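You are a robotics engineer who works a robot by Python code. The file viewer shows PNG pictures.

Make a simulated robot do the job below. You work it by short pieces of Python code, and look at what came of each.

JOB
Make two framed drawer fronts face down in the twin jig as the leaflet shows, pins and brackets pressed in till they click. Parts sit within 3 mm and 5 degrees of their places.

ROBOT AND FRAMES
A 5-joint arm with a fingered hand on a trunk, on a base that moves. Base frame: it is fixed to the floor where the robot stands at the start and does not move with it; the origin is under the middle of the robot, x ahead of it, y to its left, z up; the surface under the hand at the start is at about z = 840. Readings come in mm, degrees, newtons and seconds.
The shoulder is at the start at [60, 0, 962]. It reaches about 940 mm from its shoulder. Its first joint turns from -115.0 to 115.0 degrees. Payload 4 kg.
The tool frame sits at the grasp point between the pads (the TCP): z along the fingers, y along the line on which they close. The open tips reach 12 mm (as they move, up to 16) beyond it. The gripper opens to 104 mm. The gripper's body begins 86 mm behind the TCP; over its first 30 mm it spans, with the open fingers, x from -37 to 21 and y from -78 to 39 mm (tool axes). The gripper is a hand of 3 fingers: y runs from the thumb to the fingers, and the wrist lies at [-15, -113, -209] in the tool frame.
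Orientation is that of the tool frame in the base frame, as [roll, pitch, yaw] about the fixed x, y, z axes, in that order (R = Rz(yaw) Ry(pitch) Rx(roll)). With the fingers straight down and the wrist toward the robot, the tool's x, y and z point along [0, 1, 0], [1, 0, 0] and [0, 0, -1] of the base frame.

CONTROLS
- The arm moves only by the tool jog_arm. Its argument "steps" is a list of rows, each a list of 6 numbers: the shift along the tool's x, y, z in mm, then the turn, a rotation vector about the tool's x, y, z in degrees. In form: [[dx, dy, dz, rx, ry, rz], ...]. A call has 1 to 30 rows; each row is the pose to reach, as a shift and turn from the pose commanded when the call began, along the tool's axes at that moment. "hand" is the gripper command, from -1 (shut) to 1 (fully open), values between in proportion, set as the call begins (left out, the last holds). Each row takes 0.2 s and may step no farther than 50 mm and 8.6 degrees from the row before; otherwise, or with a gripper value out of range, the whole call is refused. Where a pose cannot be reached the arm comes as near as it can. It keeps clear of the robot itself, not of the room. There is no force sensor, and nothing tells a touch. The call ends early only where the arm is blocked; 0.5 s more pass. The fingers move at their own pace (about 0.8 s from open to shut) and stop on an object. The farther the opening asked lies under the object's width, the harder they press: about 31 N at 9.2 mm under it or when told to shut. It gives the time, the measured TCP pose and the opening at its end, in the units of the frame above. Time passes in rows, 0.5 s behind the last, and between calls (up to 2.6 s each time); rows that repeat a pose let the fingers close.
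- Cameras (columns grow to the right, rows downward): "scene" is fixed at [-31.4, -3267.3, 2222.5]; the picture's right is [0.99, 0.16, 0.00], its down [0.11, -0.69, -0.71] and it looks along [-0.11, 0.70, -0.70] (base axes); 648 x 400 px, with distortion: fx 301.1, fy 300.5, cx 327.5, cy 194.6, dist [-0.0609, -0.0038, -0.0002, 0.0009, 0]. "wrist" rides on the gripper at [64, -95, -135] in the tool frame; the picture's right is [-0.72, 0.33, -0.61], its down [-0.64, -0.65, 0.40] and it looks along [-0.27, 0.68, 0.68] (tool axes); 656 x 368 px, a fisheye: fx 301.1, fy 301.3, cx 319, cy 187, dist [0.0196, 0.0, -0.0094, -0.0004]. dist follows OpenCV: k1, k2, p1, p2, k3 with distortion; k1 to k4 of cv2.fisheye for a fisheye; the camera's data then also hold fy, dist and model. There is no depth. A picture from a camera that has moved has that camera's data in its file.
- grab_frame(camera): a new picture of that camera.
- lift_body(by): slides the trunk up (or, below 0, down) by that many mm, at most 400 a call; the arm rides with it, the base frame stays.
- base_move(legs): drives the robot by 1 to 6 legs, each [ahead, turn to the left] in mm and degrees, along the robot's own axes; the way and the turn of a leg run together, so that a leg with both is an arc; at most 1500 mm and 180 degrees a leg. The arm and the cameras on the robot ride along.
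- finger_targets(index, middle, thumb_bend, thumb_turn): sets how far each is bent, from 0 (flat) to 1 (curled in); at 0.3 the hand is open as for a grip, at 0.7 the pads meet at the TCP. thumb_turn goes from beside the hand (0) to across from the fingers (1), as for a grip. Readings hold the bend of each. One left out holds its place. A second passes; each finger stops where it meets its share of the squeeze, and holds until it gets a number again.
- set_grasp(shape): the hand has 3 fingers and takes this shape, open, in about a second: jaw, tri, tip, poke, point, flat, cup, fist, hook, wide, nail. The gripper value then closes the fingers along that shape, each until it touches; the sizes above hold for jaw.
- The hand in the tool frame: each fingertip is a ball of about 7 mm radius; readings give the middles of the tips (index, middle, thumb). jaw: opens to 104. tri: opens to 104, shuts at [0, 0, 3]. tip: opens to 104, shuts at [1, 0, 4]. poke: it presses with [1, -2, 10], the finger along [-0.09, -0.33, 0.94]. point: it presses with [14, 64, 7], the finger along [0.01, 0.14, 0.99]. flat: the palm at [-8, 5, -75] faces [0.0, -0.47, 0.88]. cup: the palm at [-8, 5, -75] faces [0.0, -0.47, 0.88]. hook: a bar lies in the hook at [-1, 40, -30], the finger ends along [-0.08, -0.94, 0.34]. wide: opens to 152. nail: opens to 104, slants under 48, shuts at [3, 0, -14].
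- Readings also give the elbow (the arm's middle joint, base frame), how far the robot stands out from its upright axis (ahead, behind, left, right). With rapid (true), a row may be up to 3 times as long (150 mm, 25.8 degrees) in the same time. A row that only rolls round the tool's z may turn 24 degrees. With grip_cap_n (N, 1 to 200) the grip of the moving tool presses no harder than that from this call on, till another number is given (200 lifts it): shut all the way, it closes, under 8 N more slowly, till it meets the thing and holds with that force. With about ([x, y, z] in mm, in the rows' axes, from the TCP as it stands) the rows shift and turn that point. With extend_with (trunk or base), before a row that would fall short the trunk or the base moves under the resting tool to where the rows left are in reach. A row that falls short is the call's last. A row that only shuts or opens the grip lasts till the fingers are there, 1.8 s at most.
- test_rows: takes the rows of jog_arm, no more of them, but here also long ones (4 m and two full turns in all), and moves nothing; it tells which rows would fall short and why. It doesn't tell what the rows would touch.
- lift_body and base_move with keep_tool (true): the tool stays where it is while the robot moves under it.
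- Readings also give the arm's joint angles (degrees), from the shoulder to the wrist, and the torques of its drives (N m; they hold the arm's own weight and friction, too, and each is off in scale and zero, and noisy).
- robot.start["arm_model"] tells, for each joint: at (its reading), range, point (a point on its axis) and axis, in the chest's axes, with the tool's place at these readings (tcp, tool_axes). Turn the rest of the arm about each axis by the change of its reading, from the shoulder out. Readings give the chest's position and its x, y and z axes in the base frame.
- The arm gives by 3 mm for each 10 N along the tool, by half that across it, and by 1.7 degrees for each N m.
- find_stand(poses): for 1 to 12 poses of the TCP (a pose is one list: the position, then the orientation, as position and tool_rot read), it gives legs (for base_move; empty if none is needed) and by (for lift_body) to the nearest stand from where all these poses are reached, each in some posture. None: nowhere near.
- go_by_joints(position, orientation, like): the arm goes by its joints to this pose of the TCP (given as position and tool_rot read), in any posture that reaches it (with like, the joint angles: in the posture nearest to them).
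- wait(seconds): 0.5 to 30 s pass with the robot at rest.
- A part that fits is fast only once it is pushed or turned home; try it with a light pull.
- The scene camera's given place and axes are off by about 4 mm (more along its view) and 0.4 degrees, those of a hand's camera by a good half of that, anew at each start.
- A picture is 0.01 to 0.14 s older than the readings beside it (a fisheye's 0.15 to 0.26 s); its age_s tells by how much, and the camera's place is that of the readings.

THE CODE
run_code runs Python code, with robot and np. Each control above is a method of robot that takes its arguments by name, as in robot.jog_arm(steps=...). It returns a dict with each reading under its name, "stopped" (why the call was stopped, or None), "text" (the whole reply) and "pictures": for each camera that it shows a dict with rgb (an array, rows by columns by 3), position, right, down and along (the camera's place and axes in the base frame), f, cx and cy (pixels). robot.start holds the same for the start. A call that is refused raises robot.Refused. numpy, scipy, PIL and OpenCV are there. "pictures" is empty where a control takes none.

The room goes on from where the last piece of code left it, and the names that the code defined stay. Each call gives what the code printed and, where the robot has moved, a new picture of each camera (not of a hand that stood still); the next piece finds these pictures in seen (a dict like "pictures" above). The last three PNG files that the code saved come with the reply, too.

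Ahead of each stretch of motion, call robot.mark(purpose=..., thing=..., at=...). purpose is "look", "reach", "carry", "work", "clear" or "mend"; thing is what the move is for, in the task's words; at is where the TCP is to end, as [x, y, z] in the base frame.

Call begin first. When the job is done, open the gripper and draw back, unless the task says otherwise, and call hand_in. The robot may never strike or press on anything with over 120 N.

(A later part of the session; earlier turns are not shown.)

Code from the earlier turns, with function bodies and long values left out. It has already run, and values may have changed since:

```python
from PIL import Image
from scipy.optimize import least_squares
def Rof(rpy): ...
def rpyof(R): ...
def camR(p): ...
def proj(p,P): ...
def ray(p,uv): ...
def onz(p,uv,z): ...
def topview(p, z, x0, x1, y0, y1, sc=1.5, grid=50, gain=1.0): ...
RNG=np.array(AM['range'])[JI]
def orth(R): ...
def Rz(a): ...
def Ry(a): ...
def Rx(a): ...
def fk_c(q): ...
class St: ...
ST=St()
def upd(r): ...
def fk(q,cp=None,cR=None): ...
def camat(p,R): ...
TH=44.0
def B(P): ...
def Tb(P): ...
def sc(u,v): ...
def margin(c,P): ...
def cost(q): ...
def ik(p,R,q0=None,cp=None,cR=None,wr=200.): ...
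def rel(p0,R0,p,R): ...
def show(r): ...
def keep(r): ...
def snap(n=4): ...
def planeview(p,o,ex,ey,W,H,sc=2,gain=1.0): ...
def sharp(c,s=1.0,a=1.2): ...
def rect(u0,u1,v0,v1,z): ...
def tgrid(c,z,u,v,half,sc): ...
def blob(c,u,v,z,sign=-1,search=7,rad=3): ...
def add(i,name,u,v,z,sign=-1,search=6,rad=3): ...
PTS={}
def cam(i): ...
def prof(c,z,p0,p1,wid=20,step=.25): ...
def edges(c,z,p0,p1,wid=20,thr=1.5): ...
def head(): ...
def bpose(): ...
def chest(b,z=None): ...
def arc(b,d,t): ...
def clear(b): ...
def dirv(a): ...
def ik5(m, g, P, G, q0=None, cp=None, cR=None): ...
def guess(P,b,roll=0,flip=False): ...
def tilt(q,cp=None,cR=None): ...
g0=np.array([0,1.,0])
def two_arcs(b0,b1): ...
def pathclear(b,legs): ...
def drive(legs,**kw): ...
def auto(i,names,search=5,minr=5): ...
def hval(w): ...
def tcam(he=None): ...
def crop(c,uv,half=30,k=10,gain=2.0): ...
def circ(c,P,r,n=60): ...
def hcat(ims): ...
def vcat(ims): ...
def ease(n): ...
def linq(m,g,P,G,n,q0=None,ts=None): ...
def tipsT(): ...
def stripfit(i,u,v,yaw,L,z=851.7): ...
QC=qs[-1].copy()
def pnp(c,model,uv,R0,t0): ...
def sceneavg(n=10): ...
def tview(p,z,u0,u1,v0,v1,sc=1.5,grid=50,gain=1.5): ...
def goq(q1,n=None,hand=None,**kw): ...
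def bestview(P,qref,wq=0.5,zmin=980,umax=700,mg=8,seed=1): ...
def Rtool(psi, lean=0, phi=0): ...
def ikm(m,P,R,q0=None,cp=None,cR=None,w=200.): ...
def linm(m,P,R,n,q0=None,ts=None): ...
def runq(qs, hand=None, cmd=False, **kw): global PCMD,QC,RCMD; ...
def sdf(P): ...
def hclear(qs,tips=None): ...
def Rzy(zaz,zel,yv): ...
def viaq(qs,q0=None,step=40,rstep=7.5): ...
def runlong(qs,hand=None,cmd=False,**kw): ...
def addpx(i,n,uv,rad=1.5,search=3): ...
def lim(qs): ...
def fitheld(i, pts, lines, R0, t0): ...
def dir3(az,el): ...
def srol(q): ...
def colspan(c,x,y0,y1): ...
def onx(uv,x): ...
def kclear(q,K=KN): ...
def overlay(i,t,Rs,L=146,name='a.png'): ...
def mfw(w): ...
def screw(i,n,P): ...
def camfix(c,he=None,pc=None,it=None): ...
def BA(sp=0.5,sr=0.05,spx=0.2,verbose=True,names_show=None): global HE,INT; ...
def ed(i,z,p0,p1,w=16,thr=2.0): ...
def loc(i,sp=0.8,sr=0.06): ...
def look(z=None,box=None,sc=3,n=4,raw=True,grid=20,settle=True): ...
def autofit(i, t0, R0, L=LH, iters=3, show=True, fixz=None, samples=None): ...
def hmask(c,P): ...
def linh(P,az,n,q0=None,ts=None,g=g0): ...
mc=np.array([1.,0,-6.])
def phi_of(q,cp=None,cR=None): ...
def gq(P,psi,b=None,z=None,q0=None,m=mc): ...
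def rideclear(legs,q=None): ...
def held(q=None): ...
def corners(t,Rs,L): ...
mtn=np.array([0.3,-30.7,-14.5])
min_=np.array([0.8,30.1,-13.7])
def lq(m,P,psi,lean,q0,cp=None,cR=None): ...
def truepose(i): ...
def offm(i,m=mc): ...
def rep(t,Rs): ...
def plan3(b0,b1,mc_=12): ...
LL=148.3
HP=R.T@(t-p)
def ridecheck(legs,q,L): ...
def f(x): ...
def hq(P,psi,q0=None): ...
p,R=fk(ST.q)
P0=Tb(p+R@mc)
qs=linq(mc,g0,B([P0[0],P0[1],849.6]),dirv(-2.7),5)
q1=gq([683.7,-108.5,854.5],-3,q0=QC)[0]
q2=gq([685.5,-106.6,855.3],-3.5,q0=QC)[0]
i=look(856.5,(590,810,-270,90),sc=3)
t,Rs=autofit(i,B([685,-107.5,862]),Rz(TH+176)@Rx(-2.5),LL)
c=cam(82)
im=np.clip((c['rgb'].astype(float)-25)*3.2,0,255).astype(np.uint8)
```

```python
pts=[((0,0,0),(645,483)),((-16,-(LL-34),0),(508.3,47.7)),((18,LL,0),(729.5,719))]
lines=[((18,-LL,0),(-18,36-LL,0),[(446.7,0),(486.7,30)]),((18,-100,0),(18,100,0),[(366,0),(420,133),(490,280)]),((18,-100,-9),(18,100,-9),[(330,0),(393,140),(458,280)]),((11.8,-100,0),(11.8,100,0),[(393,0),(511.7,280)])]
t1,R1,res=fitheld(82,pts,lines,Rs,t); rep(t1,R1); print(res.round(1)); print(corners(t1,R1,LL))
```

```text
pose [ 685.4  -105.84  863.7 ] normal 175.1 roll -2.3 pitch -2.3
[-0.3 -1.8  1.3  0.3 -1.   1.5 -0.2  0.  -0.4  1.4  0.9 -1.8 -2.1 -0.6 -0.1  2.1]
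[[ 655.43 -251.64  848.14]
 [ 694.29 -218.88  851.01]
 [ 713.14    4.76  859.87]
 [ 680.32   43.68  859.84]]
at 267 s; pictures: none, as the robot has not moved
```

```python
p,R=fk(ST.q); T0=Tb(p+R@min_); print(T0,Tb(p+R@mtn))
way=[(T0+[0,0,.8],1,-3.5),(T0+[0,0,.8],2,-3.5),([714.5,-103.5,860.5],7,-2),([714,-104,858.5],12,-1),([710,-104.5,857.5],14,0),([701,-104.5,857.5],14,0),([692,-104.5,857.5],14,0),([685.5,-104.5,857.5],14,0),([681.6,-104.5,857.5],14,0),([681.6,-104.5,857.5],14,0),([687,-104.5,859],14,0),([692,-102,870],14,0),([695,-95,888],12,0)]
qs=[];q=ST.q
for P,l,ps in way:
    q=lq(min_,np.array(P,float),ps,l,q); qs.append(q); p,R=fk(q); print(q,round(phi_of(q),1),Tb(p+R@mtn),hclear([q],np.array([min_,[-9,-4,-47],mtn])))
robot.mark(purpose='work',thing='long strip for the near side of the far bay',at=[float(x) for x in fk(qs[-3])[0]])
r=runq(qs,hand=hval(46))
i=look(856.5,(590,810,-270,90),sc=3)
screw(i,'sc2',PTS['sc2']); screw(i,'sc3',PTS['sc3']); auto(i,['mL','mR','fL','fR']); loc(i)
t,Rs=autofit(i,B([658.6,-106,856.5]),Rz(TH+180),LL,fixz=856.5)
```

```text
[ 714.73 -105.6   862.31] [ 654.04 -101.89  862.97]
[ 92.6   38.42 114.17 -16.63 -41.57] 27.5 [ 654.06 -101.97  865.12] [(5, 10)]
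[ 92.6   38.32 113.45 -14.62 -41.55] 26.8 [ 654.11 -101.98  866.18] [(5, 10)]
[ 92.41  38.46 110.1   -6.09 -43.06] 24.6 [ 654.3  -101.52  868.84] [(7, 10)]
[ 92.47  39.26 105.69   3.27 -43.75] 21.4 [ 654.73 -103.13  872.05] [(5, 8)]
[ 92.7   39.39 104.68   6.13 -45.02] 20.6 [ 651.23 -104.68  873.11] [(4, 8)]
[ 93.2   38.53 106.53   4.89 -45.72] 21.0 [ 642.23 -104.67  873.11] [(4, 8)]
[ 93.71  37.69 108.36   3.64 -46.44] 21.4 [ 633.23 -104.66  873.11] [(4, 8)]
[ 94.08  37.09 109.66   2.73 -46.98] 21.8 [ 626.73 -104.66  873.11] [(4, 8)]
[ 94.31  36.74 110.44   2.18 -47.3 ] 22.0 [ 622.83 -104.65  873.11] [(4, 8)]
[ 94.31  36.74 110.44   2.18 -47.3 ] 22.0 [ 622.83 -104.65  873.11] [(4, 8)]
[ 94.    37.03 109.38   3.12 -46.85] 21.7 [ 628.23 -104.66  874.61] [(5, 8)]
[ 93.52  35.94 108.73   5.11 -46.17] 21.3 [ 633.23 -102.16  885.61] [(16, 8)]
[ 92.79  33.1  110.99   3.42 -45.61] 22.6 [635.72 -95.15 901.55] [(33, 10)]
t 270.2 stop None T [ 663.31 -102.    884.1 ] rpy [-166.8, 22.4, 139.1] w 46.4 q [ 92.8  33.  111.    3.8 -45.5] tau [ -1.01 -14.91  -5.76  -0.77   0.02] base [ 11.  266.2 100.9] cz 1101.4
   off target [-0.81  0.46  0.25] [ 0.01 -0.1   0.01  0.38  0.11]
pic 83
83 sc2 [ 0.33 -0.76] 10.0 | mL [ 0.27 -0.73] 43.9 | fL [ 0.9  -0.34] 26.8 | 
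loc [-0.65  0.38 -0.12 -0.01  0.03 -0.05] res 0.32 3
fit [ 658.87 -105.04  856.51] normal -179.9 roll -0.0 pitch -0.0 n 30 hole True rms 0.15
at 271 s; pictures: scene, wrist, b.png, a.png
```

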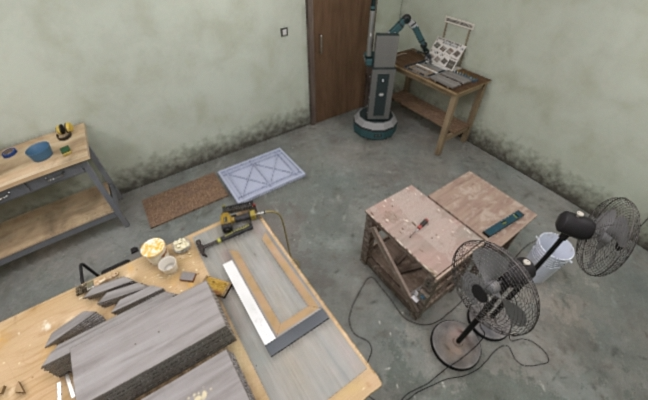

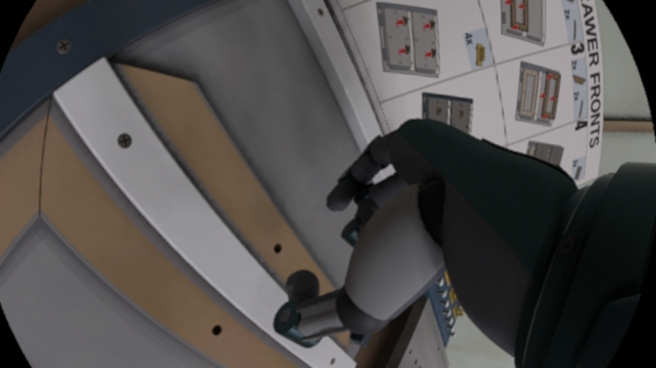

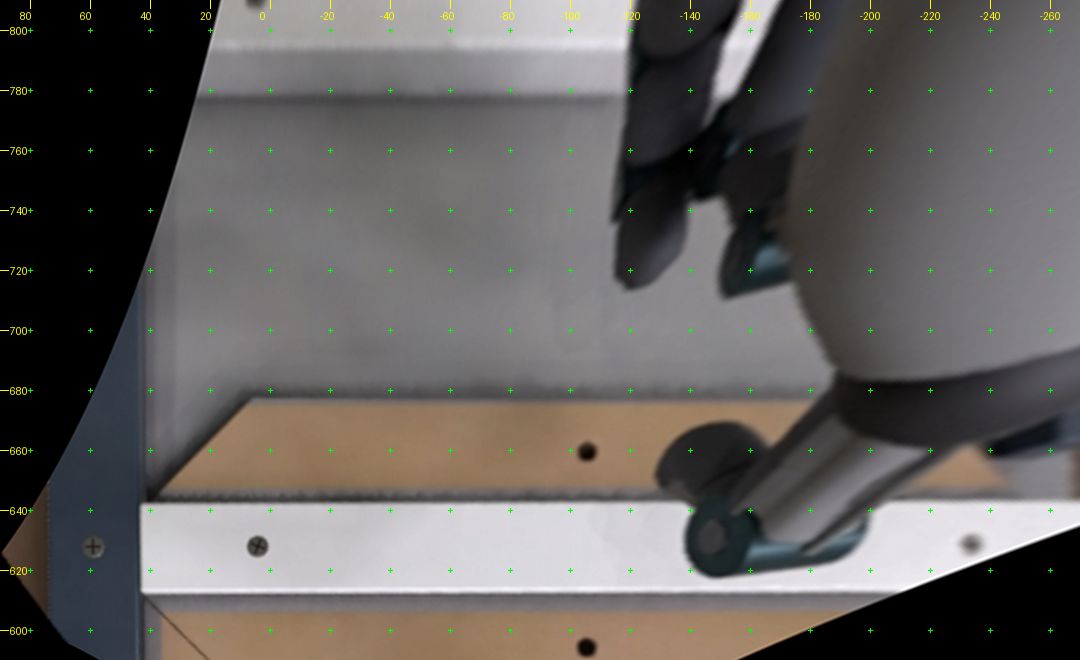

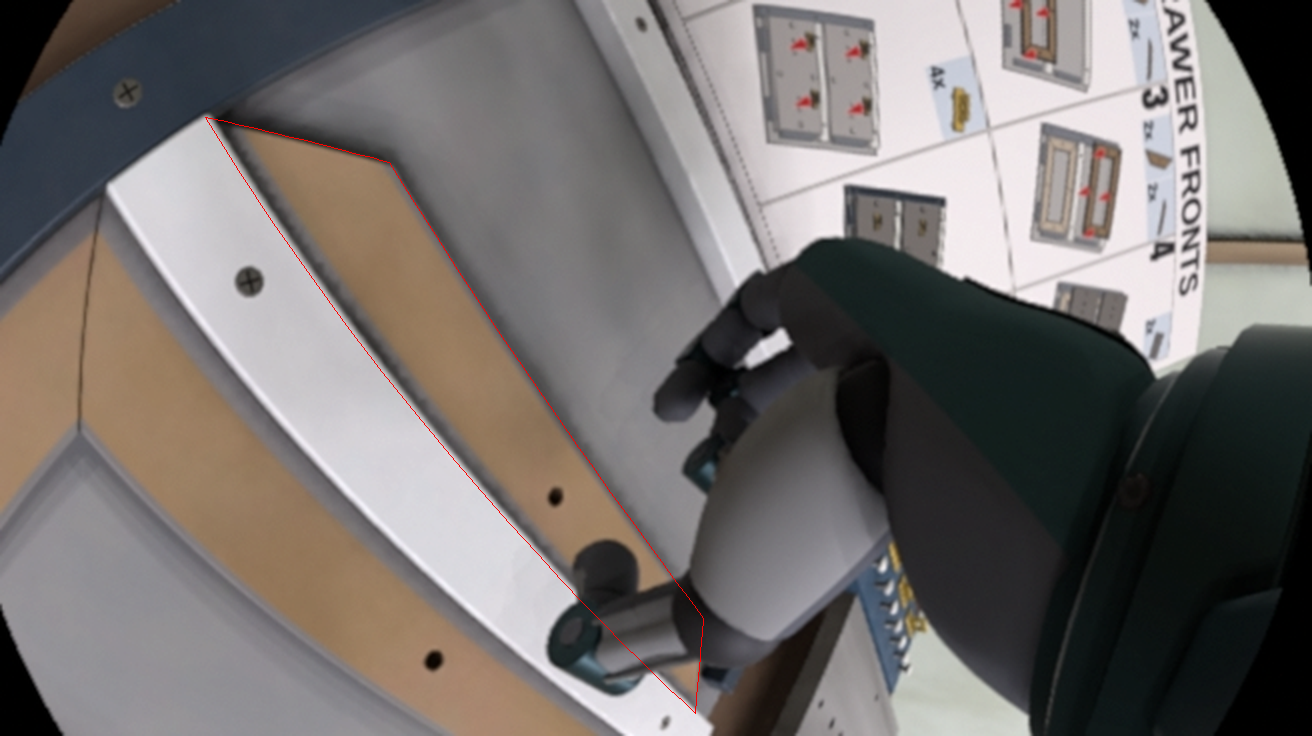

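```python
def trap(L,n=30):
    X,Y=np.meshgrid(np.linspace(-16,16,5),np.linspace(-L,L,2*n+1)); m=np.abs(Y)<L-(18-X); return np.c_[X[m],Y[m]]
def pushsim(pose,path,L,model='u',mu=0.5,rb=7):
    if model=='u': S=trap(L); w=np.ones(len(S))/len(S)
    else: S=np.array([[18,L],[18,-L],[-18,L-36],[-18,36-L]]); w=np.ones(4)/4
    from scipy.optimize import minimize
    x=np.array(pose,float); out=[]
    def sd(x,P):
        a=np.radians(x[2]); R=np.array([[np.cos(a),-np.sin(a)],[np.sin(a),np.cos(a)]]); p=R.T@(P-x[:2])
        c=[(p[0]-18,np.array([1.,0])),(-18-p[0],np.array([-1.,0])),((abs(p[1])-p[0]-(L-18))/2**.5,np.array([-1,np.sign(p[1])])/2**.5)]
        d,n=max(c,key=lambda z:z[0]); return d-rb,n,p,R
    for P0,P1 in zip(path,path[1:]):
        k=max(1,int(np.linalg.norm(P1-P0)/3))
        for j in range(k):
            P=P0+(P1-P0)*(j+1)/k; d,n,p,R=sd(x,P)
            if d>=0: continue
            c=p-n*(rb+d); tt=np.array([-n[1],n[0]]); vp=R.T@((P1-P0)/k); want=-n*(-d)+tt*(vp@tt)
            def tw(wc):
                def cost(om):
                    v=wc+om*np.c_[-(S[:,1]-c[1]),S[:,0]-c[0]]; return w@np.sqrt((v**2).sum(1)+1e-6)
                from scipy.optimize import minimize_scalar
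                r=minimize_scalar(cost,bounds=(-.2,.2),method='bounded',options=dict(xatol=1e-7)); om=r.x
                v=wc+om*np.c_[-(S[:,1]-c[1]),S[:,0]-c[0]]; F=w@(v/np.sqrt((v**2).sum(1)+1e-6)[:,None]); return om,F
            om,F=tw(want); wc=want
            if abs(F@tt)>mu*abs(F@n):
                lo,hi=0,1
                for _ in range(10):
                    m=(lo+hi)/2; wc=-n*(-d)+tt*(vp@tt)*m; om,F=tw(wc)
                    if abs(F@tt)>mu*abs(F@n): hi=m
                    else: lo=m
            v0=wc+om*np.array([c[1],-c[0]]); x=x+np.r_[R@v0,np.degrees(om)]
        out.append(np.r_[x,sd(x,P1)[2][1]])
    return np.array(out)
pv=np.array([722,404.5]); Rr=163
ang=np.radians(np.arange(-6,135,10)); path=[pv+np.array([[np.cos(a),-np.sin(a)],[np.sin(a),np.cos(a)]])@np.array([-Rr,25]) for a in ang]
for mdl in('u','c'):
    o=pushsim([662.3,404.5,-88.6],path,LL,mdl); print(mdl); print(np.c_[path[1:],o].round(0))
```

```text
u
[[ 558.  418.  662.  401.  -86. -102.]
 [ 558.  389.  662.  390.  -76. -102.]
 [ 563.  361.  665.  380.  -66. -101.]
 [ 573.  334.  670.  369.  -56. -100.]
 [ 587.  309.  676.  360.  -46.  -99.]
 [ 606.  287.  684.  352.  -36.  -98.]
 [ 628.  269.  693.  345.  -26.  -97.]
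 [ 653.  255.  704.  340.  -16.  -96.]
 [ 680.  245.  715.  337.   -6.  -95.]
 [ 708.  240.  727.  336.    4.  -94.]
 [ 737.  240.  738.  337.   14.  -93.]
 [ 765.  245.  750.  340.   24.  -92.]
 [ 792.  255.  761.  345.   35.  -91.]
 [ 817.  270.  771.  351.   45.  -90.]]
c
[[ 558.  418.  662.  399.  -87. -103.]
 [ 558.  389.  663.  383.  -80. -102.]
 [ 563.  361.  667.  367.  -73. -101.]
 [ 573.  334.  675.  352.  -66. -100.]
 [ 587.  309.  685.  339.  -59.  -98.]
 [ 606.  287.  696.  327.  -52.  -95.]
 [ 628.  269.  709.  316.  -44.  -91.]
 [ 653.  255.  724.  307.  -37.  -85.]
 [ 680.  245.  740.  300.  -30.  -78.]
 [ 708.  240.  758.  295.  -23.  -70.]
 [ 737.  240.  777.  292.  -15.  -60.]
 [ 765.  245.  797.  292.   -8.  -51.]
 [ 792.  255.  818.  295.   -1.  -41.]
 [ 817.  270.  840.  303.    5.  -31.]]
at 271 s; pictures: none, as the robot has not moved
```

```python
mio=np.array([4.,59,3.3])
def sh():
    b=bpose(); return b[:2]+60*np.array([np.cos(np.radians(b[2])),np.sin(np.radians(b[2]))])
def aq(m,P,lean,q0,roll=0):
    # tool point m at P, no side tilt (roll fixed), given lean
    def f(q):
        p,R=fk(np.r_[q,roll]); return np.r_[p+R@m-B(P),(np.degrees(np.arcsin(-R[2,1]))-lean)*3]
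    r=least_squares(f,np.clip(q0[:4],RNG[:4,0]+.01,RNG[:4,1]-.01),bounds=(RNG[:4,0],RNG[:4,1])); assert r.cost<.2,(r.cost,r.x); return np.r_[r.x,roll]
pv=np.array([722,404.5]); Rr=157
ang=np.radians([-3,3,10,18,26,34,42,50,57,62]); path=[pv+np.array([[np.cos(a),-np.sin(a)],[np.sin(a),np.cos(a)]])@np.array([-Rr,25]) for a in ang]
q=np.array([30,25,135,10,0.]); qp=[]
for P in path:
    q=aq(mio,[*P,849.3],20,q); qp.append(q)
print(np.round(path),np.round(qp,1))
qa=aq(mio,[564,441,880],20,qp[0]); qb=aq(mio,[564,440,860],20,qp[0]); qv=aq(mio,[640,200,925],17,np.array([60,25,120,10,0.]),-20)
qs=viaq([qv,qa,qb],step=45); T=np.array([mio,[-9,-4,-47],[0,-60,2]])
print(hclear(qs+qp,T),len(qs))
```

```text
[[567. 438.]
 [564. 421.]
 [563. 402.]
 [565. 380.]
 [570. 358.]
 [578. 337.]
 [589. 318.]
 [602. 300.]
 [616. 286.]
 [626. 278.]] [[ 28.9  16.3 139.7   7.    0. ]
 [ 30.9  15.2 141.6   6.2   0. ]
 [ 33.4  14.1 143.4   5.5   0. ]
 [ 36.7  13.3 144.8   4.9   0. ]
 [ 40.1  13.  145.4   4.7   0. ]
 [ 43.5  13.1 145.2   4.7   0. ]
 [ 46.8  13.7 144.2   5.1   0. ]
 [ 49.8  14.7 142.5   5.8   0. ]
 [ 52.   15.9 140.4   6.7   0. ]
 [ 53.4  16.9 138.7   7.4   0. ]]
[(23, 8), (42, 8), (56, 8), (52, 8), (59, 8), (80, 8), (78, 8), (74, 8), (70, 8), (66, 8), (61, 8), (53, 8), (33, 8), (11, 8), (0, 8), (0, 8), (1, 8), (0, 8), (0, 8), (0, 8), (1, 8), (0, 8), (0, 8), (0, 8)] 14
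at 271 s; pictures: none, as the robot has not moved
```

```python
qb=aq(mio,[565,441,864],22,qp[0]); qa=aq(mio,[566,438,884],22,qp[0])
robot.mark(purpose='reach',thing='long strip for the far side of the far bay',at=[float(x) for x in fk(qb)[0]])
r=runq(viaq([qv,qa,qb],step=45),hand=1)
print(ST.tips,tipsT())
i=look(849.8,(480,860,250,490),sc=3,settle=False)
```

```text
t 274.0 stop None T [520.2  410.99 888.5 ] rpy [-158.0, 0.0, 162.8] w 94.0 q [ 28.4  14.3 138.1  12.6  -0.1] tau [-1.05 -9.53 -4.5  -0.56  0.08] base [ 11.  266.2 100.9] cz 1101.4
   off target [-1.6  -0.81 -1.5 ] [ 0.02  0.09  0.32 -0.4  -0.1 ]
[[ -0.4  54.4   4. ]
 [ -8.9  -4.2 -47.1]
 [ -0.9 -58.3   0.7]] [[561.52 434.2  863.58]
 [534.75 409.83 932.91]
 [471.25 384.05 908.84]]
pic 84
at 275 s; pictures: scene, wrist, a.png, b.png
```

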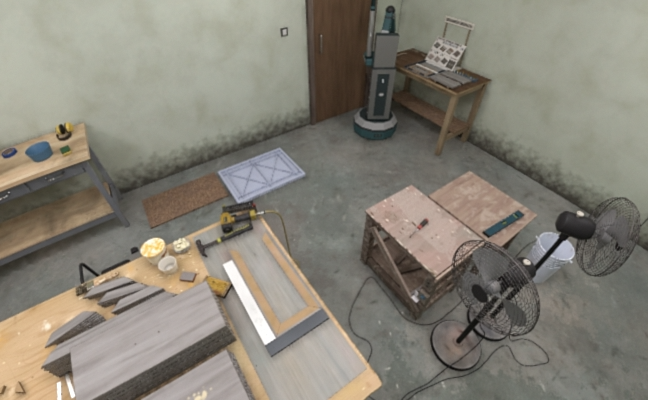

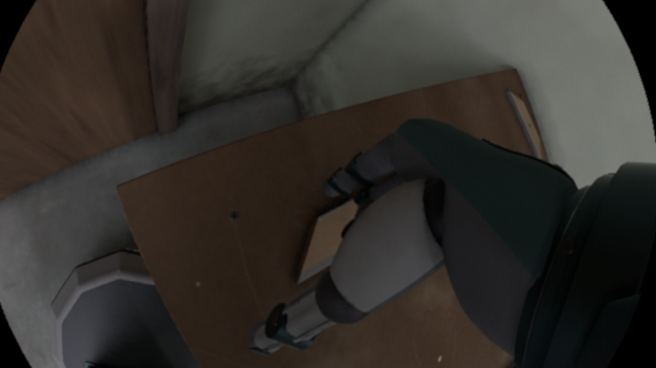

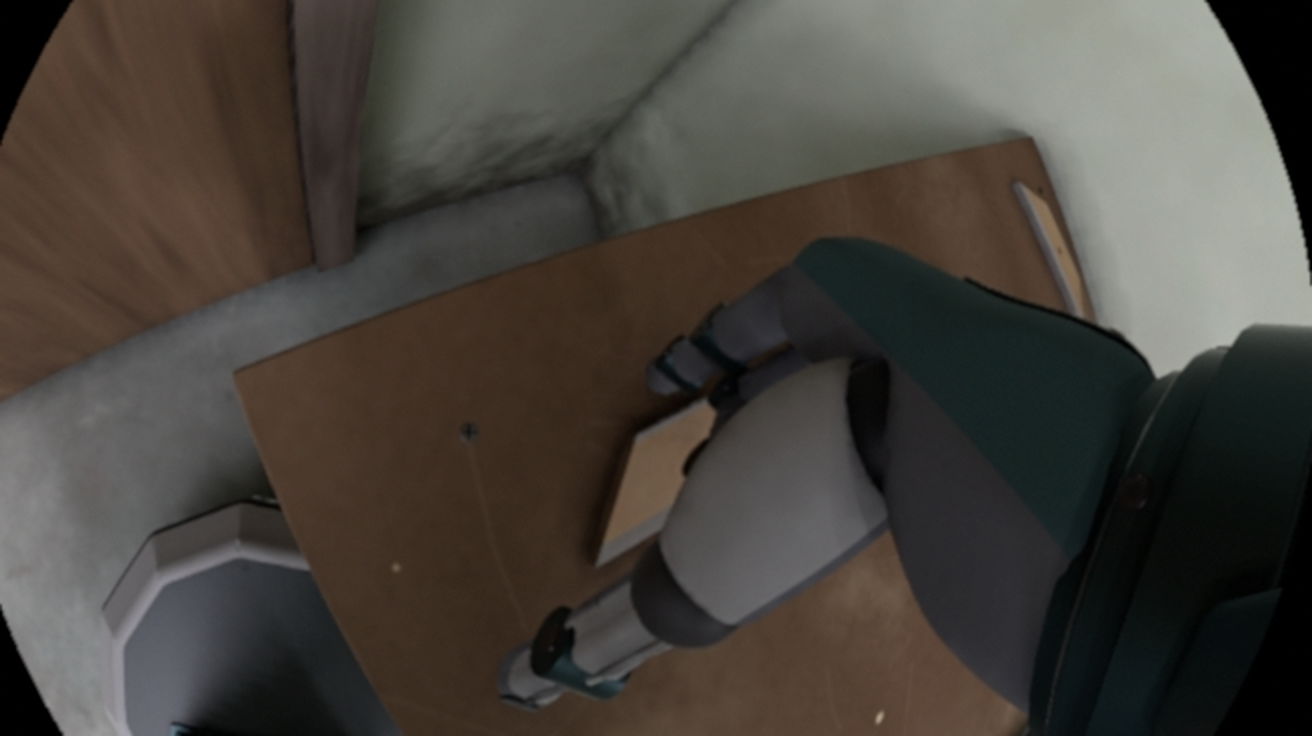

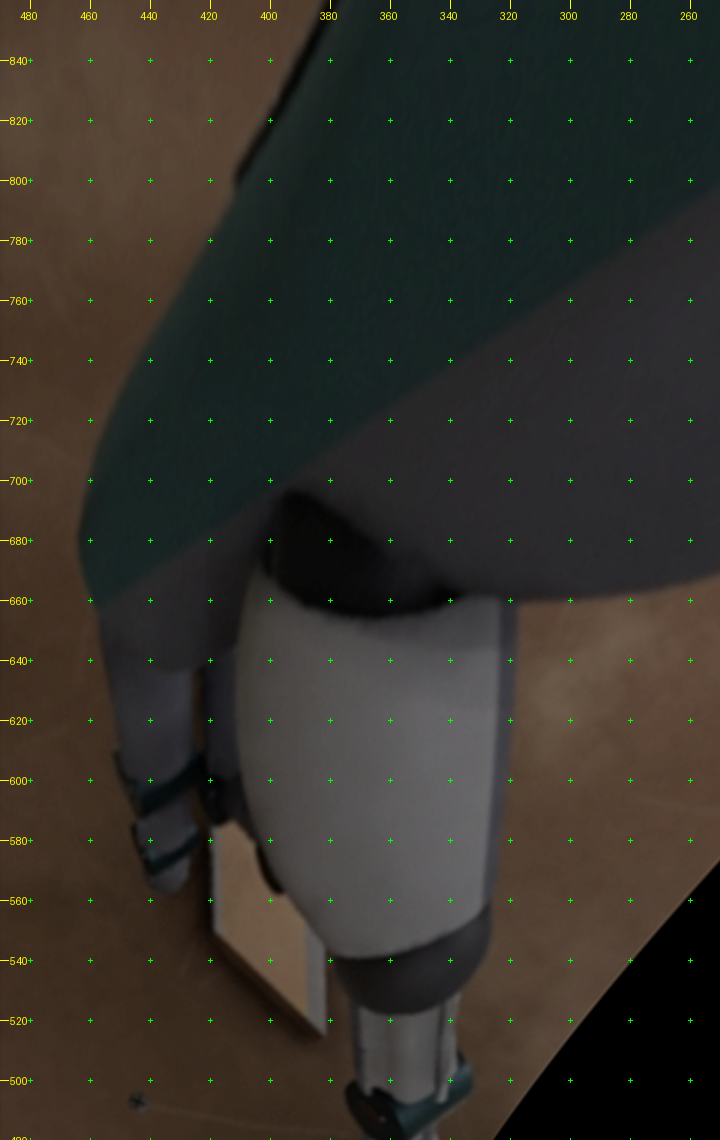

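```python
mio=np.array([-0.4,54.4,4.])
q=ST.q; qp=[aq(mio,[563.5,434.5,855],22,q),aq(mio,[564.5,431,849.8],22,q)]
ang=np.radians([3,9,16,24,32,40,48,55,61,65]); path=[pv+np.array([[np.cos(a),-np.sin(a)],[np.sin(a),np.cos(a)]])@np.array([-Rr,25]) for a in ang]
for P,l in zip(path,[22,22,22,22,22,22,21,20,19,18]):
    q=aq(mio,[*P,849.5],l,q); qp.append(q)
robot.mark(purpose='work',thing='long strip for the far side of the far bay (turn it on the bench)',at=[float(x) for x in fk(qp[-1])[0]])
r=runq(qp); print(tipsT())
i=look(849.8,(560,900,180,490),sc=3,settle=False)
```

```text
t 278.6 stop None T [583.59 271.5  869.6 ] rpy [-162.0, -0.1, 137.5] w 94.0 q [ 53.3  17.9 138.1   4.9   0.3] tau [ -0.13 -10.24  -4.16  -0.67   0.  ] base [ 11.  266.2 100.9] cz 1101.4
   off target [1.51 1.63 0.  ] [-0.23  0.09 -0.17 -0.03  0.3 ]
[[635.07 276.12 848.64]
 [595.09 263.34 916.21]
 [528.54 267.33 887.38]]
pic 85
at 279 s; pictures: scene, wrist, a.png, b.png
```

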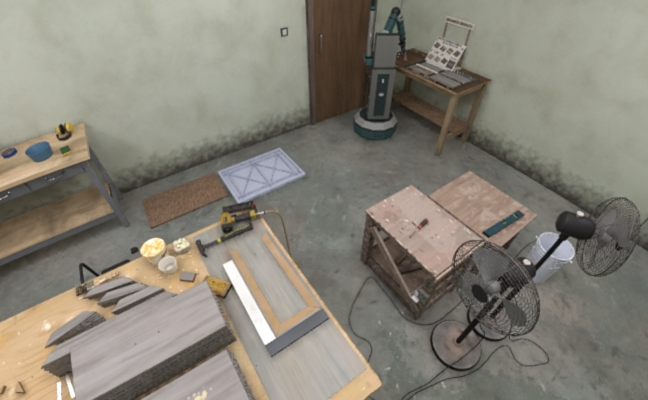

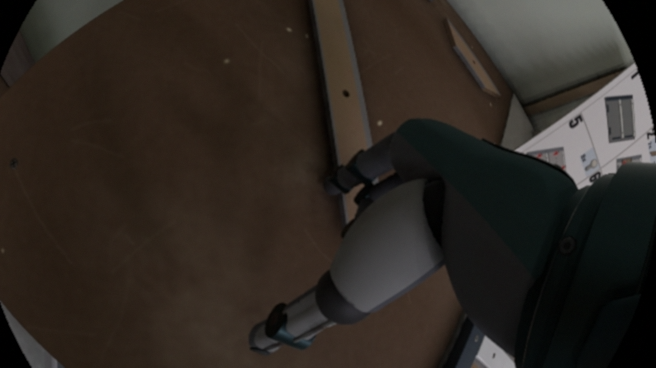

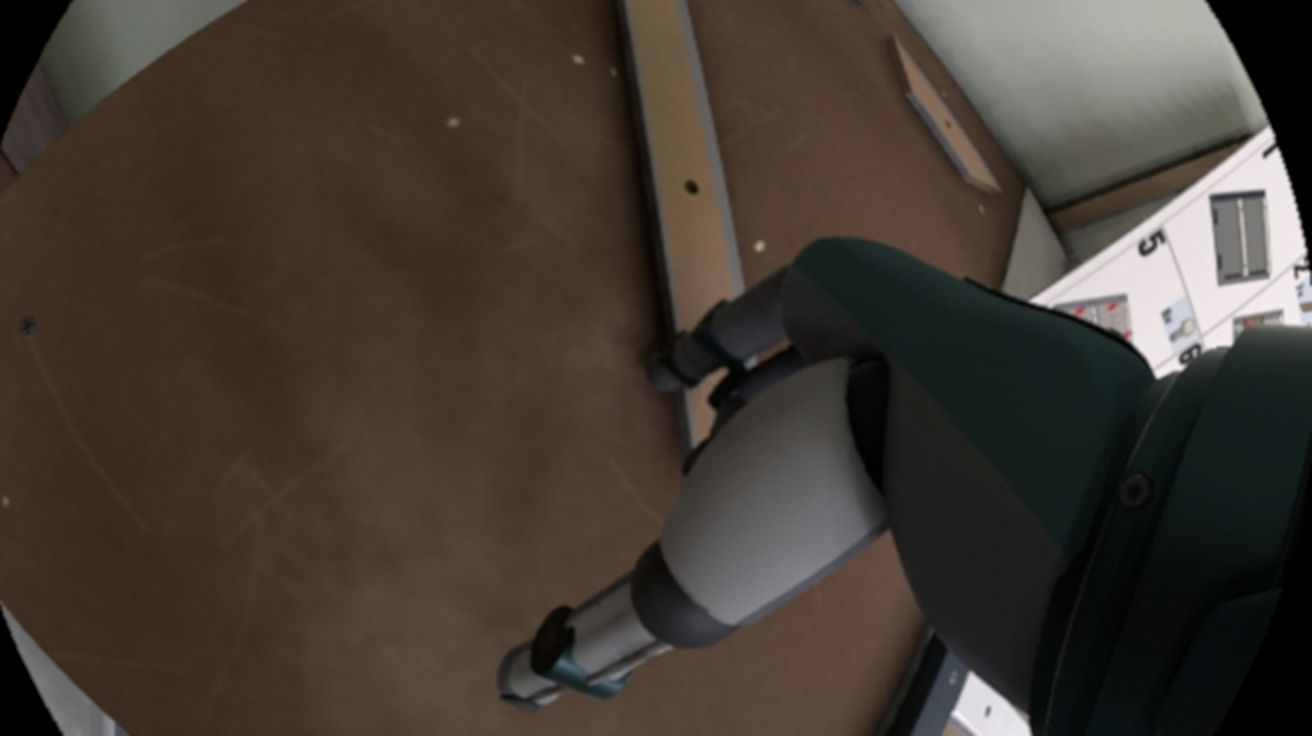

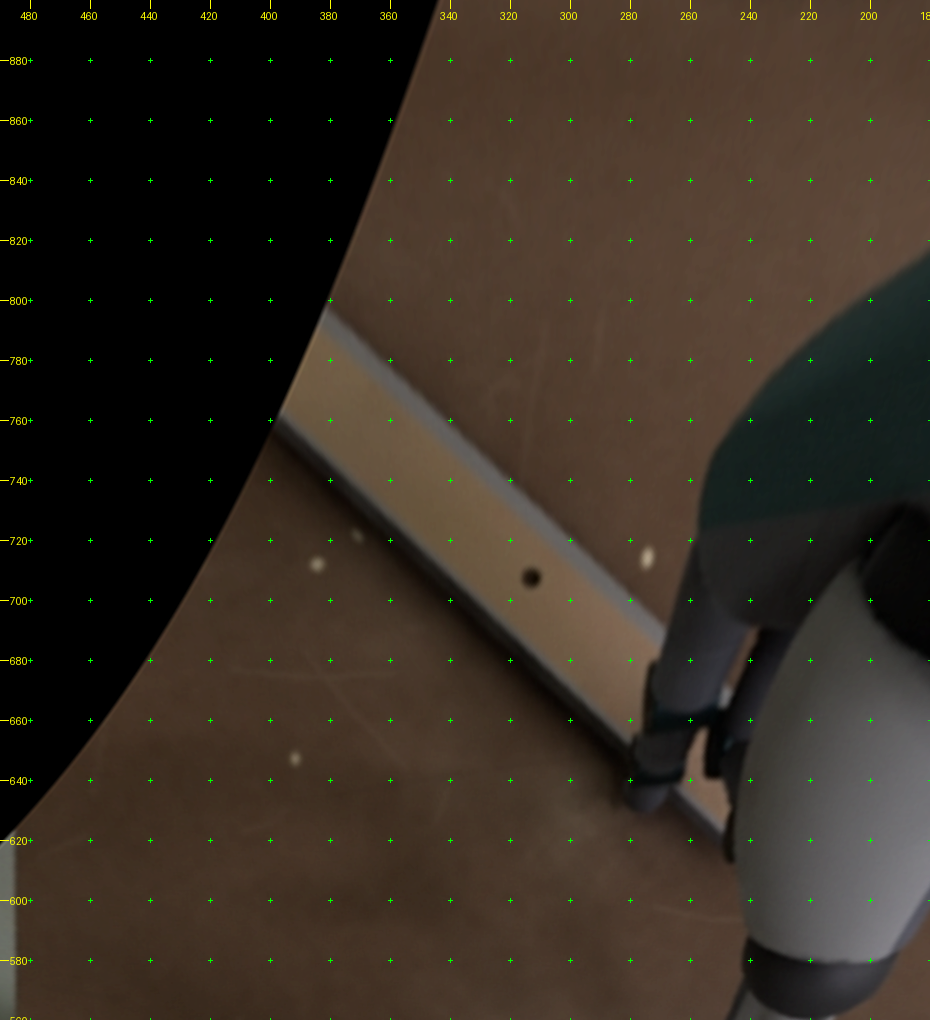

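```python
t,Rs=autofit(85,B([707.5,313,849.8]),Rz(TH-43),LL,fixz=849.8,show=False)
T=Tb(t); o=Tb(Rs[:,0]); n0=np.degrees(np.arctan2(o[1],o[0]))
P0=tipsT()[0][:2]; pv=T[:2]+112*np.array([np.cos(np.radians(n0+90)),np.sin(np.radians(n0+90))])
rot=lambda a:np.array([[np.cos(np.radians(a)),-np.sin(np.radians(a))],[np.sin(np.radians(a)),np.cos(np.radians(a))]])
path=[P0]+[pv+rot(a)@(P0-pv) for a in (3,9,16,24,32,40,47,52,55)]
o=pushsim([T[0],T[1],n0],path,LL,'c'); print(np.c_[path[1:],o].round(0))
q=ST.q; qp=[]
for P,l in zip(path[1:],[17,16,14,12,10,9,8,8,8]):
    q=aq(mio,[*P,849.5],l,q); qp.append(q)
for d in([-6,0,3],[-10,8,18],[-8,30,40]): q=aq(mio,np.r_[path[-1],849.5]+d,7,q); qp.append(q)
print(hclear(qp))
r=runq(qp); print(tipsT())
i=look(849.8,(660,1000,110,490),sc=2.5,settle=False)
```

```text
fit [707.39 312.58 849.81] normal -43.5 roll 0.0 pitch 0.0 n 28 hole True rms 0.26
[[641. 268. 711. 309. -42. -76.]
 [655. 254. 720. 300. -36. -76.]
 [673. 240. 733. 291. -31. -75.]
 [696. 226. 749. 283. -24. -74.]
 [720. 215. 765. 278. -17. -73.]
 [746. 208. 783. 275. -10. -73.]
 [769. 204. 798. 275.  -4. -72.]
 [785. 204. 809. 275.   1. -71.]
 [795. 204. 816. 277.   3. -71.]]
[(0, 8), (0, 8), (0, 8), (0, 8), (0, 8), (0, 8), (0, 8), (0, 8), (0, 8), (3, 8), (18, 8), (40, 8)]
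t 281.7 stop None T [733.89 233.96 900.5 ] rpy [-173.3, 0.3, 133.0] w 98.2 q [ 58.6  26.5 117.9   5.3  -0.4] tau [ -0.83 -12.79  -6.01  -0.63   0.07] base [ 11.  266.2 100.9] cz 1101.4
   off target [ 0.3  -1.9   0.59] [ 0.17 -0.12  0.16 -0.33 -0.4 ]
[[791.13 233.54 892.15]
 [735.19 224.96 947.98]
 [676.04 234.03 906.81]]
pic 86
at 282 s; pictures: scene, wrist, a.png, b.png
```

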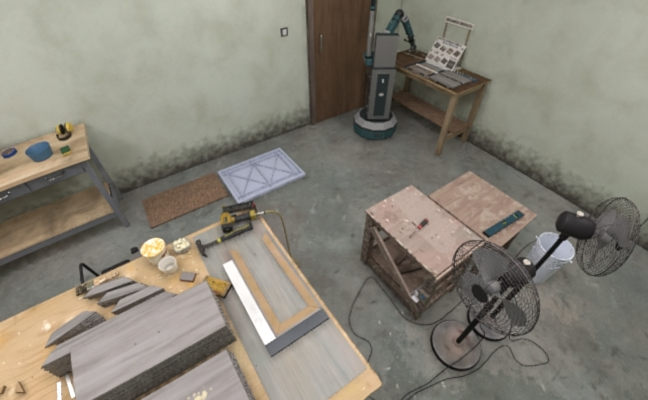

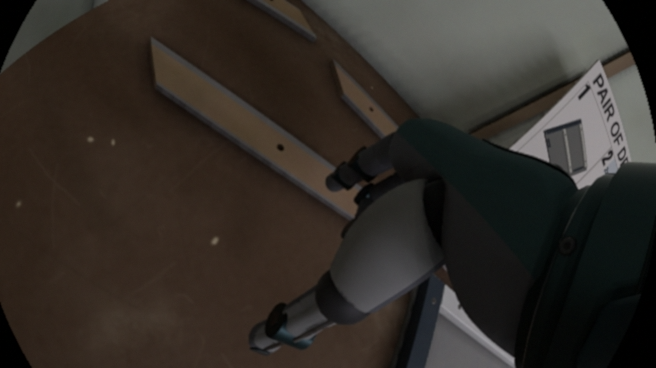

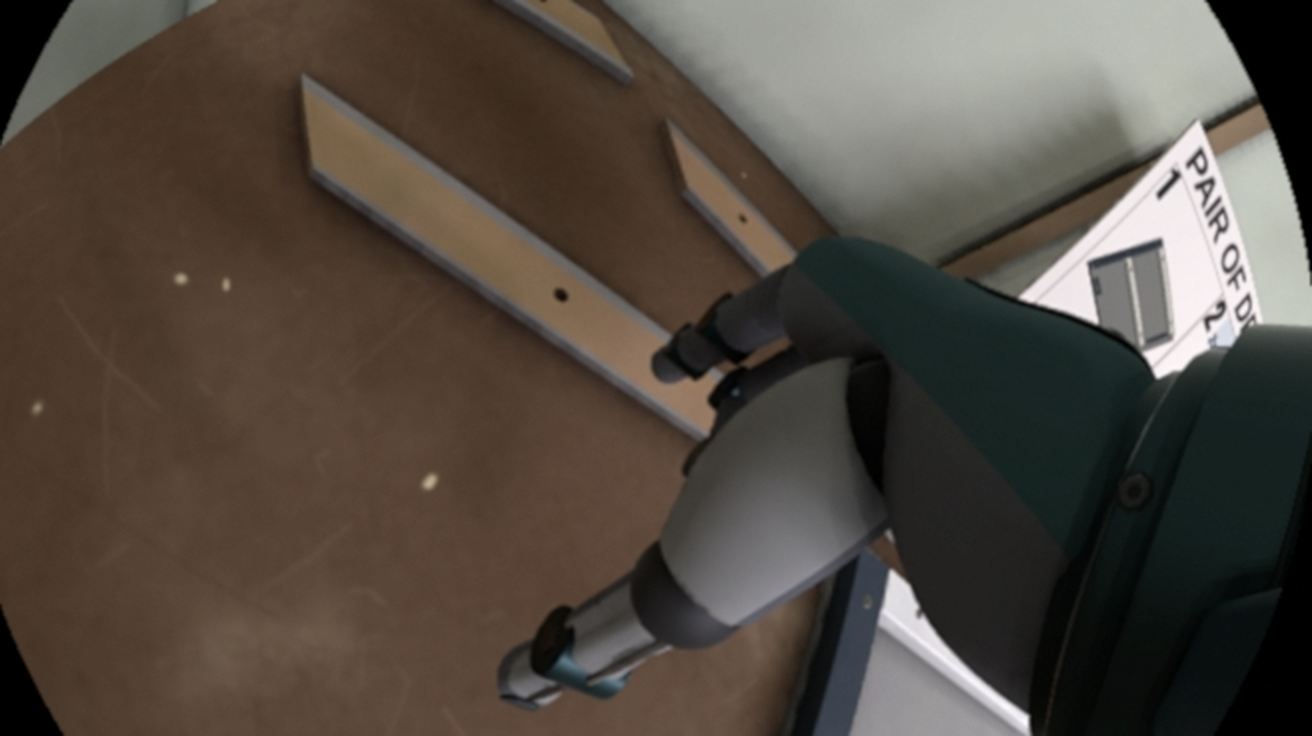

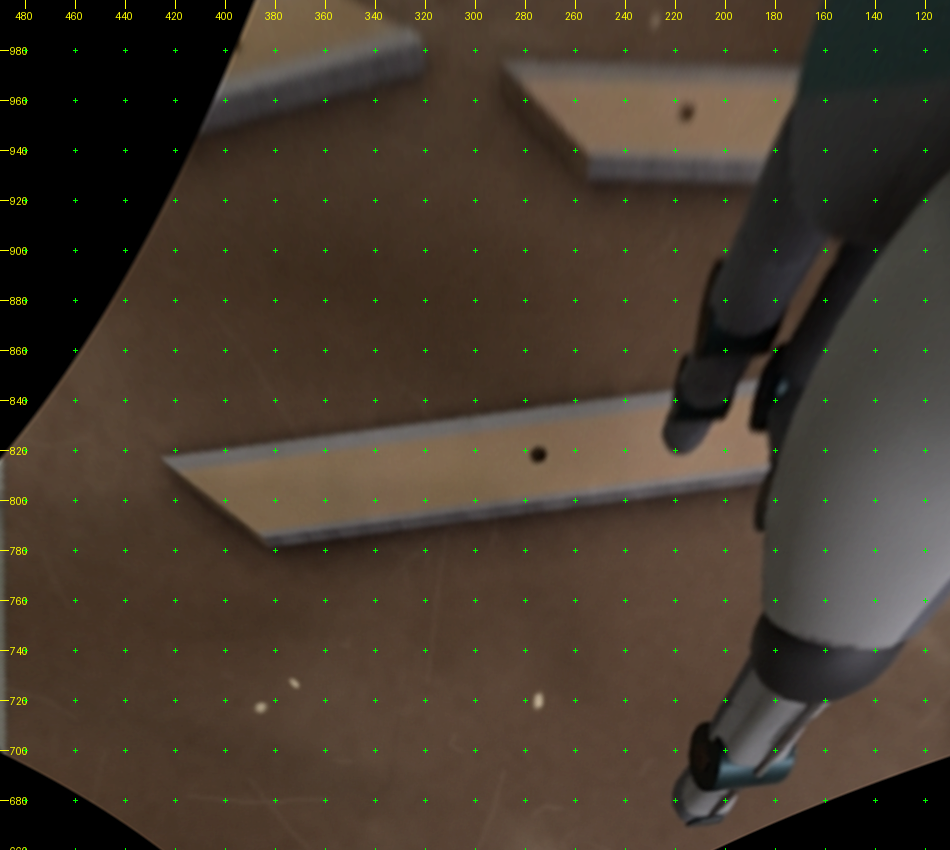

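```python
print('L2 HP',HP)
auto(86,['sp6','sp5','sp7']); loc(86)
t,Rs=autofit(86,B([818,274.5,849.8]),Rz(TH+7.5),LL,fixz=849.8,show=False)
T=Tb(t); o=Tb(Rs[:,0]); n0=np.degrees(np.arctan2(o[1],o[0]))
P=np.r_[T[:2],840.8]
qa=gq(P+[-10,-5,42],n0,q0=ST.q)[0]; qb=gq(P+[0,0,15],n0,q0=ST.q)[0]; print(gq(P,n0,q0=ST.q))
qs=viaq([qa,qb],step=22); print(len(qs))
robot.mark(purpose='reach',thing='long strip for the far side of the far bay',at=[float(x) for x in fk(gq(P,n0,q0=ST.q)[0])[0]])
r=runq(qs,hand=hval(47))
i=look(849.8,(740,900,200,440),sc=4)
print(ST.tips,tipsT())
p,R=truepose(i); print(Tb(p+R@mc),Tb(fk(ST.q)[0]+fk(ST.q)[1]@mc))
t,Rs=autofit(i,t,Rs,LL)
t1,R1=autofit(i,t,Rs,LL,fixz=849.8,show=False)
```

```text
L2 HP [  0.3    0.97 -11.75]
sp6 [0.49 0.36] 23.7 | sp7 weak 3.151596

loc [-0.07 -0.53 -0.08 -0.01  0.   -0.  ] res 0.02 1
fit [817.83 274.25 849.83] normal 7.5 roll 0.0 pitch 0.0 n 34 hole True rms 0.36
(array([ 54.28,  43.22, 104.13,  -4.5 ,  -5.86]), np.float64(2.8421709430404007e-13), np.float64(3.519126526454874))
7
t 283.5 stop None T [818.63 273.77 848.9 ] rpy [-179.7, 3.4, 141.5] w 49.5 q [ 54.2  41.4 104.3  -2.5  -5.8] tau [ -0.71 -16.79  -5.46  -0.84   0.08] base [ 11.  266.2 100.9] cz 1101.4
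   off target [-0.65  1.03 -0.96] [-0.08  0.12 -0.18  0.41  0.06]
pic 87
[[  1.1  30.  -13.9]
 [ -8.9  -3.3 -47.5]
 [  1.3 -31.2 -14.8]] [[846.09 279.76 861.85]
 [814.38 267.55 896.25]
 [785.39 272.   863.21]]
[818.63 275.31 855.72] [816.36 275.25 854.2 ]
fit [817.59 271.33 848.81] normal 7.3 roll 1.6 pitch 0.2 n 30 hole True rms 0.24
fit [816.8  271.8  849.86] normal 7.2 roll 0.0 pitch 0.0 n 30 hole True rms 0.28
at 284 s; pictures: scene, wrist, b.png, a.png
```

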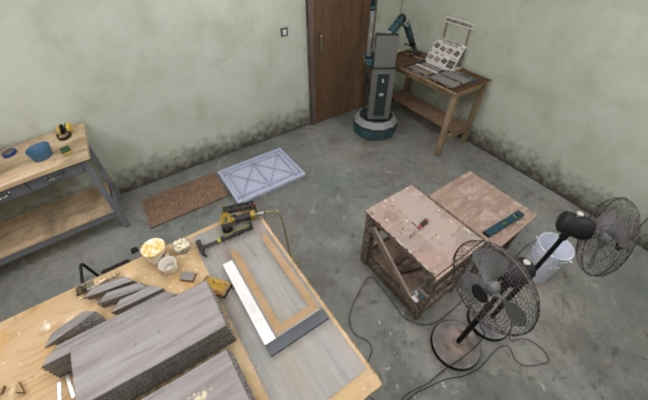

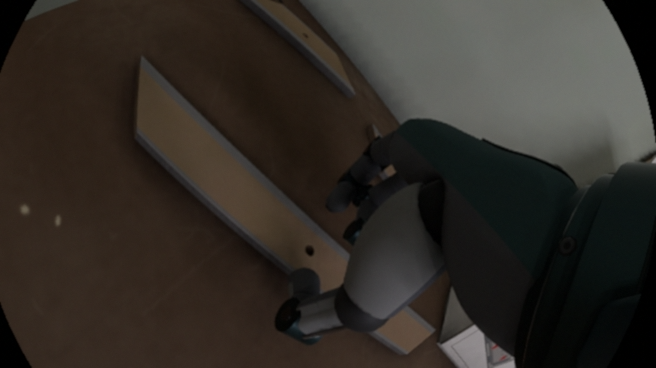

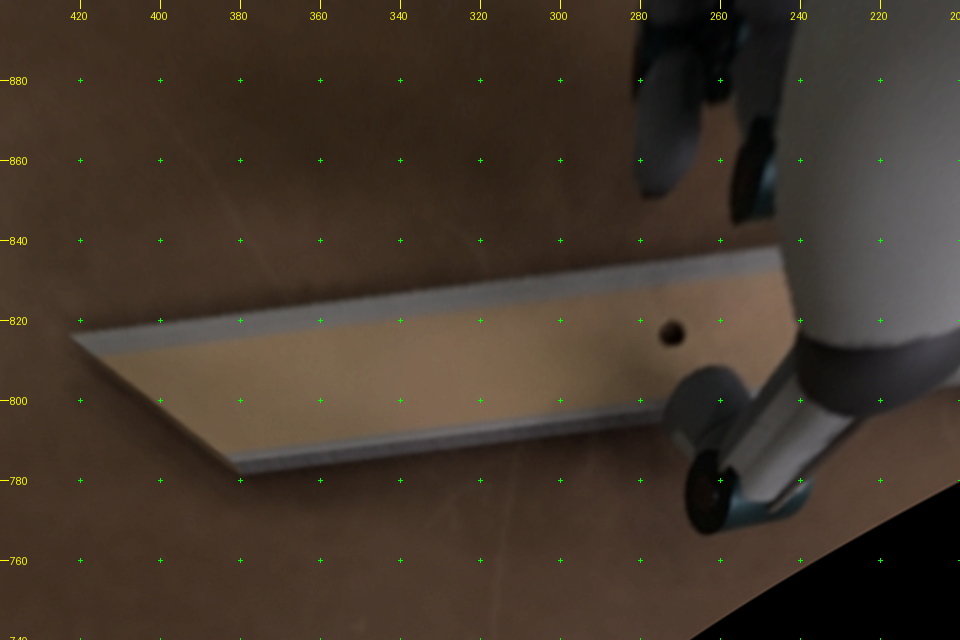

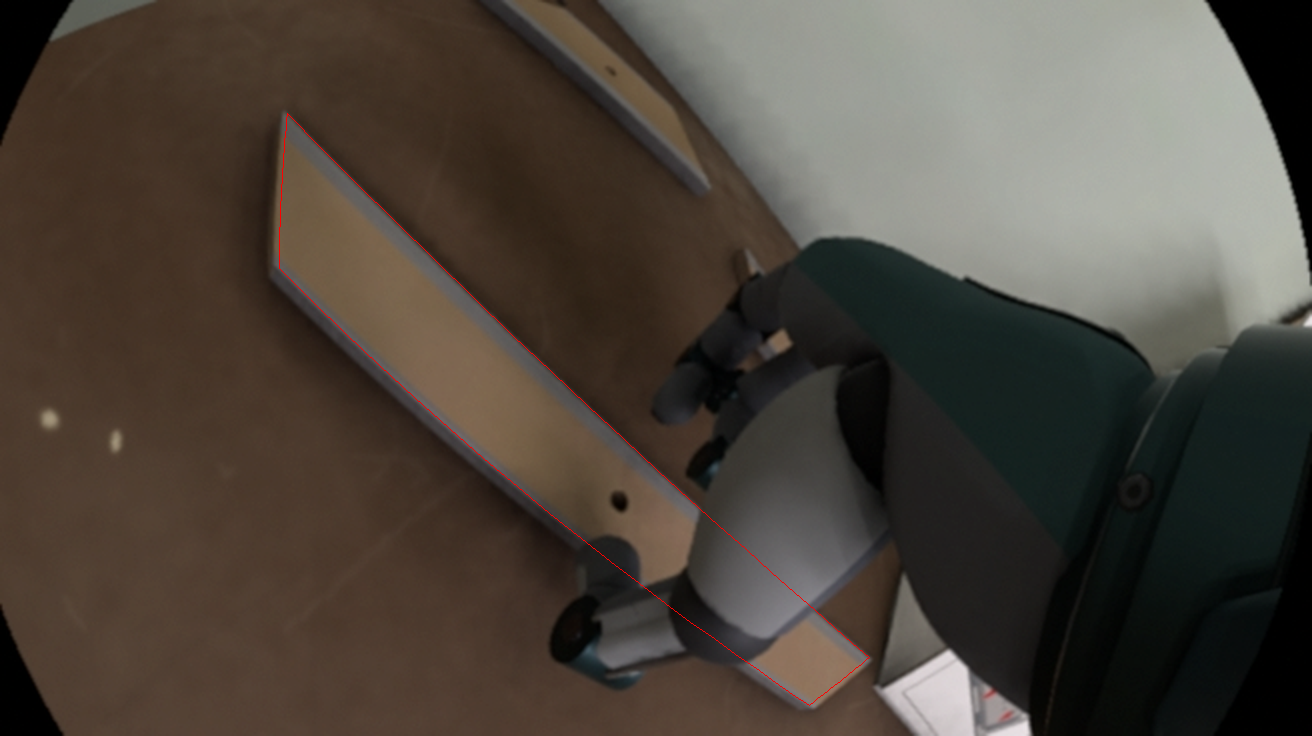

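```python
p,R=fk(ST.q); P=Tb(p+R@mc)+[-0.8,-3.5,-14.5]
r=runq(linq(mc,g0,B(P),dirv(7.3),3)); print(tipsT())
r=runq([QC.copy()],hand=-1,cmd=True,grip_cap_n=5); print(tipsT())
mb=np.array([1.3,0,-12.5])
if 27<ST.w<40:
    p,R=fk(QC); Pb=Tb(p+R@mb)
    robot.mark(purpose='carry',thing='long strip for the far side of the far bay',at=[float(x) for x in B([738,-106,845])])
    qs=[]; q=QC
    for d,ps in (([0,0,1.3],7.3),([-2,0,1.8],10),([-7,0,2],15),([-13,0,2],21),([-19,0,2.3],26.5),([-24,-1,3.5],30),([-28,-3,10],30.5),([-31,-8,20],30),([-33,-14,31],29.5),([-34,-18,38],29)):
        q,e,ph=gq(Pb+d,ps,q0=q,m=mb); qs.append(q); print(round(ph,1),end=' ')
    r=runq(qs,cmd=True,grip_cap_n=3.5)
i=look(887,(700,900,150,440),sc=3,settle=False)
p,R=truepose(i)
t,Rs=autofit(i,p+R@np.array([1,0,-13.]),Rz(TH+29),LL); print(R.T@(t-p))
```

```text
t 284.9 stop None T [818.19 270.43 834.5 ] rpy [179.7, 3.7, 141.3] w 47.4 q [ 54.5  43.1 104.6  -5.1  -6. ] tau [ -0.49 -16.9   -5.41  -0.92   0.03] base [ 11.  266.2 100.9] cz 1101.4
   off target [1.17 0.27 0.7 ] [-0.03 -0.02 -0.04 -0.19 -0.06]
[[847.32 276.78 848.2 ]
 [814.19 264.39 882.44]
 [785.62 268.87 849.04]]
t 286.2 stop None T [818.06 270.29 834.6 ] rpy [179.7, 3.7, 141.3] w 32.3 q [ 54.6  43.1 104.6  -5.2  -6. ] tau [ -0.58 -17.06  -5.5   -0.8    0.07] base [ 11.  266.2 100.9] cz 1101.4
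   off target [ 1.32 -0.82  1.09] [ 0.07 -0.02 -0.04 -0.29 -0.06]
[[837.41 274.61 849.59]
 [815.39 262.94 886.19]
 [791.79 268.69 849.42]]
3.6 5.5 9.2 13.8 18.3 21.5 22.1 22.1 22.2 22.1 t 288.7 stop None T [785.47 249.07 873.7 ] rpy [179.7, 22.2, 162.8] w 30.4 q [ 54.7  34.  116.2 -12.6 -33.9] tau [ -0.32 -15.16  -5.6   -0.95   0.03] base [ 11.  266.2 100.9] cz 1101.4
   off target [-0.26 -0.53  0.26] [ 0.06 -0.09  0.17 -0.19  0.13]
pic 88
fit [782.   253.82 882.93] normal 30.4 roll 7.7 pitch -8.3 n 28 hole True rms 0.13
[  2.16  -0.83 -10.42]
at 289 s; pictures: scene, wrist, b.png, a.png
```

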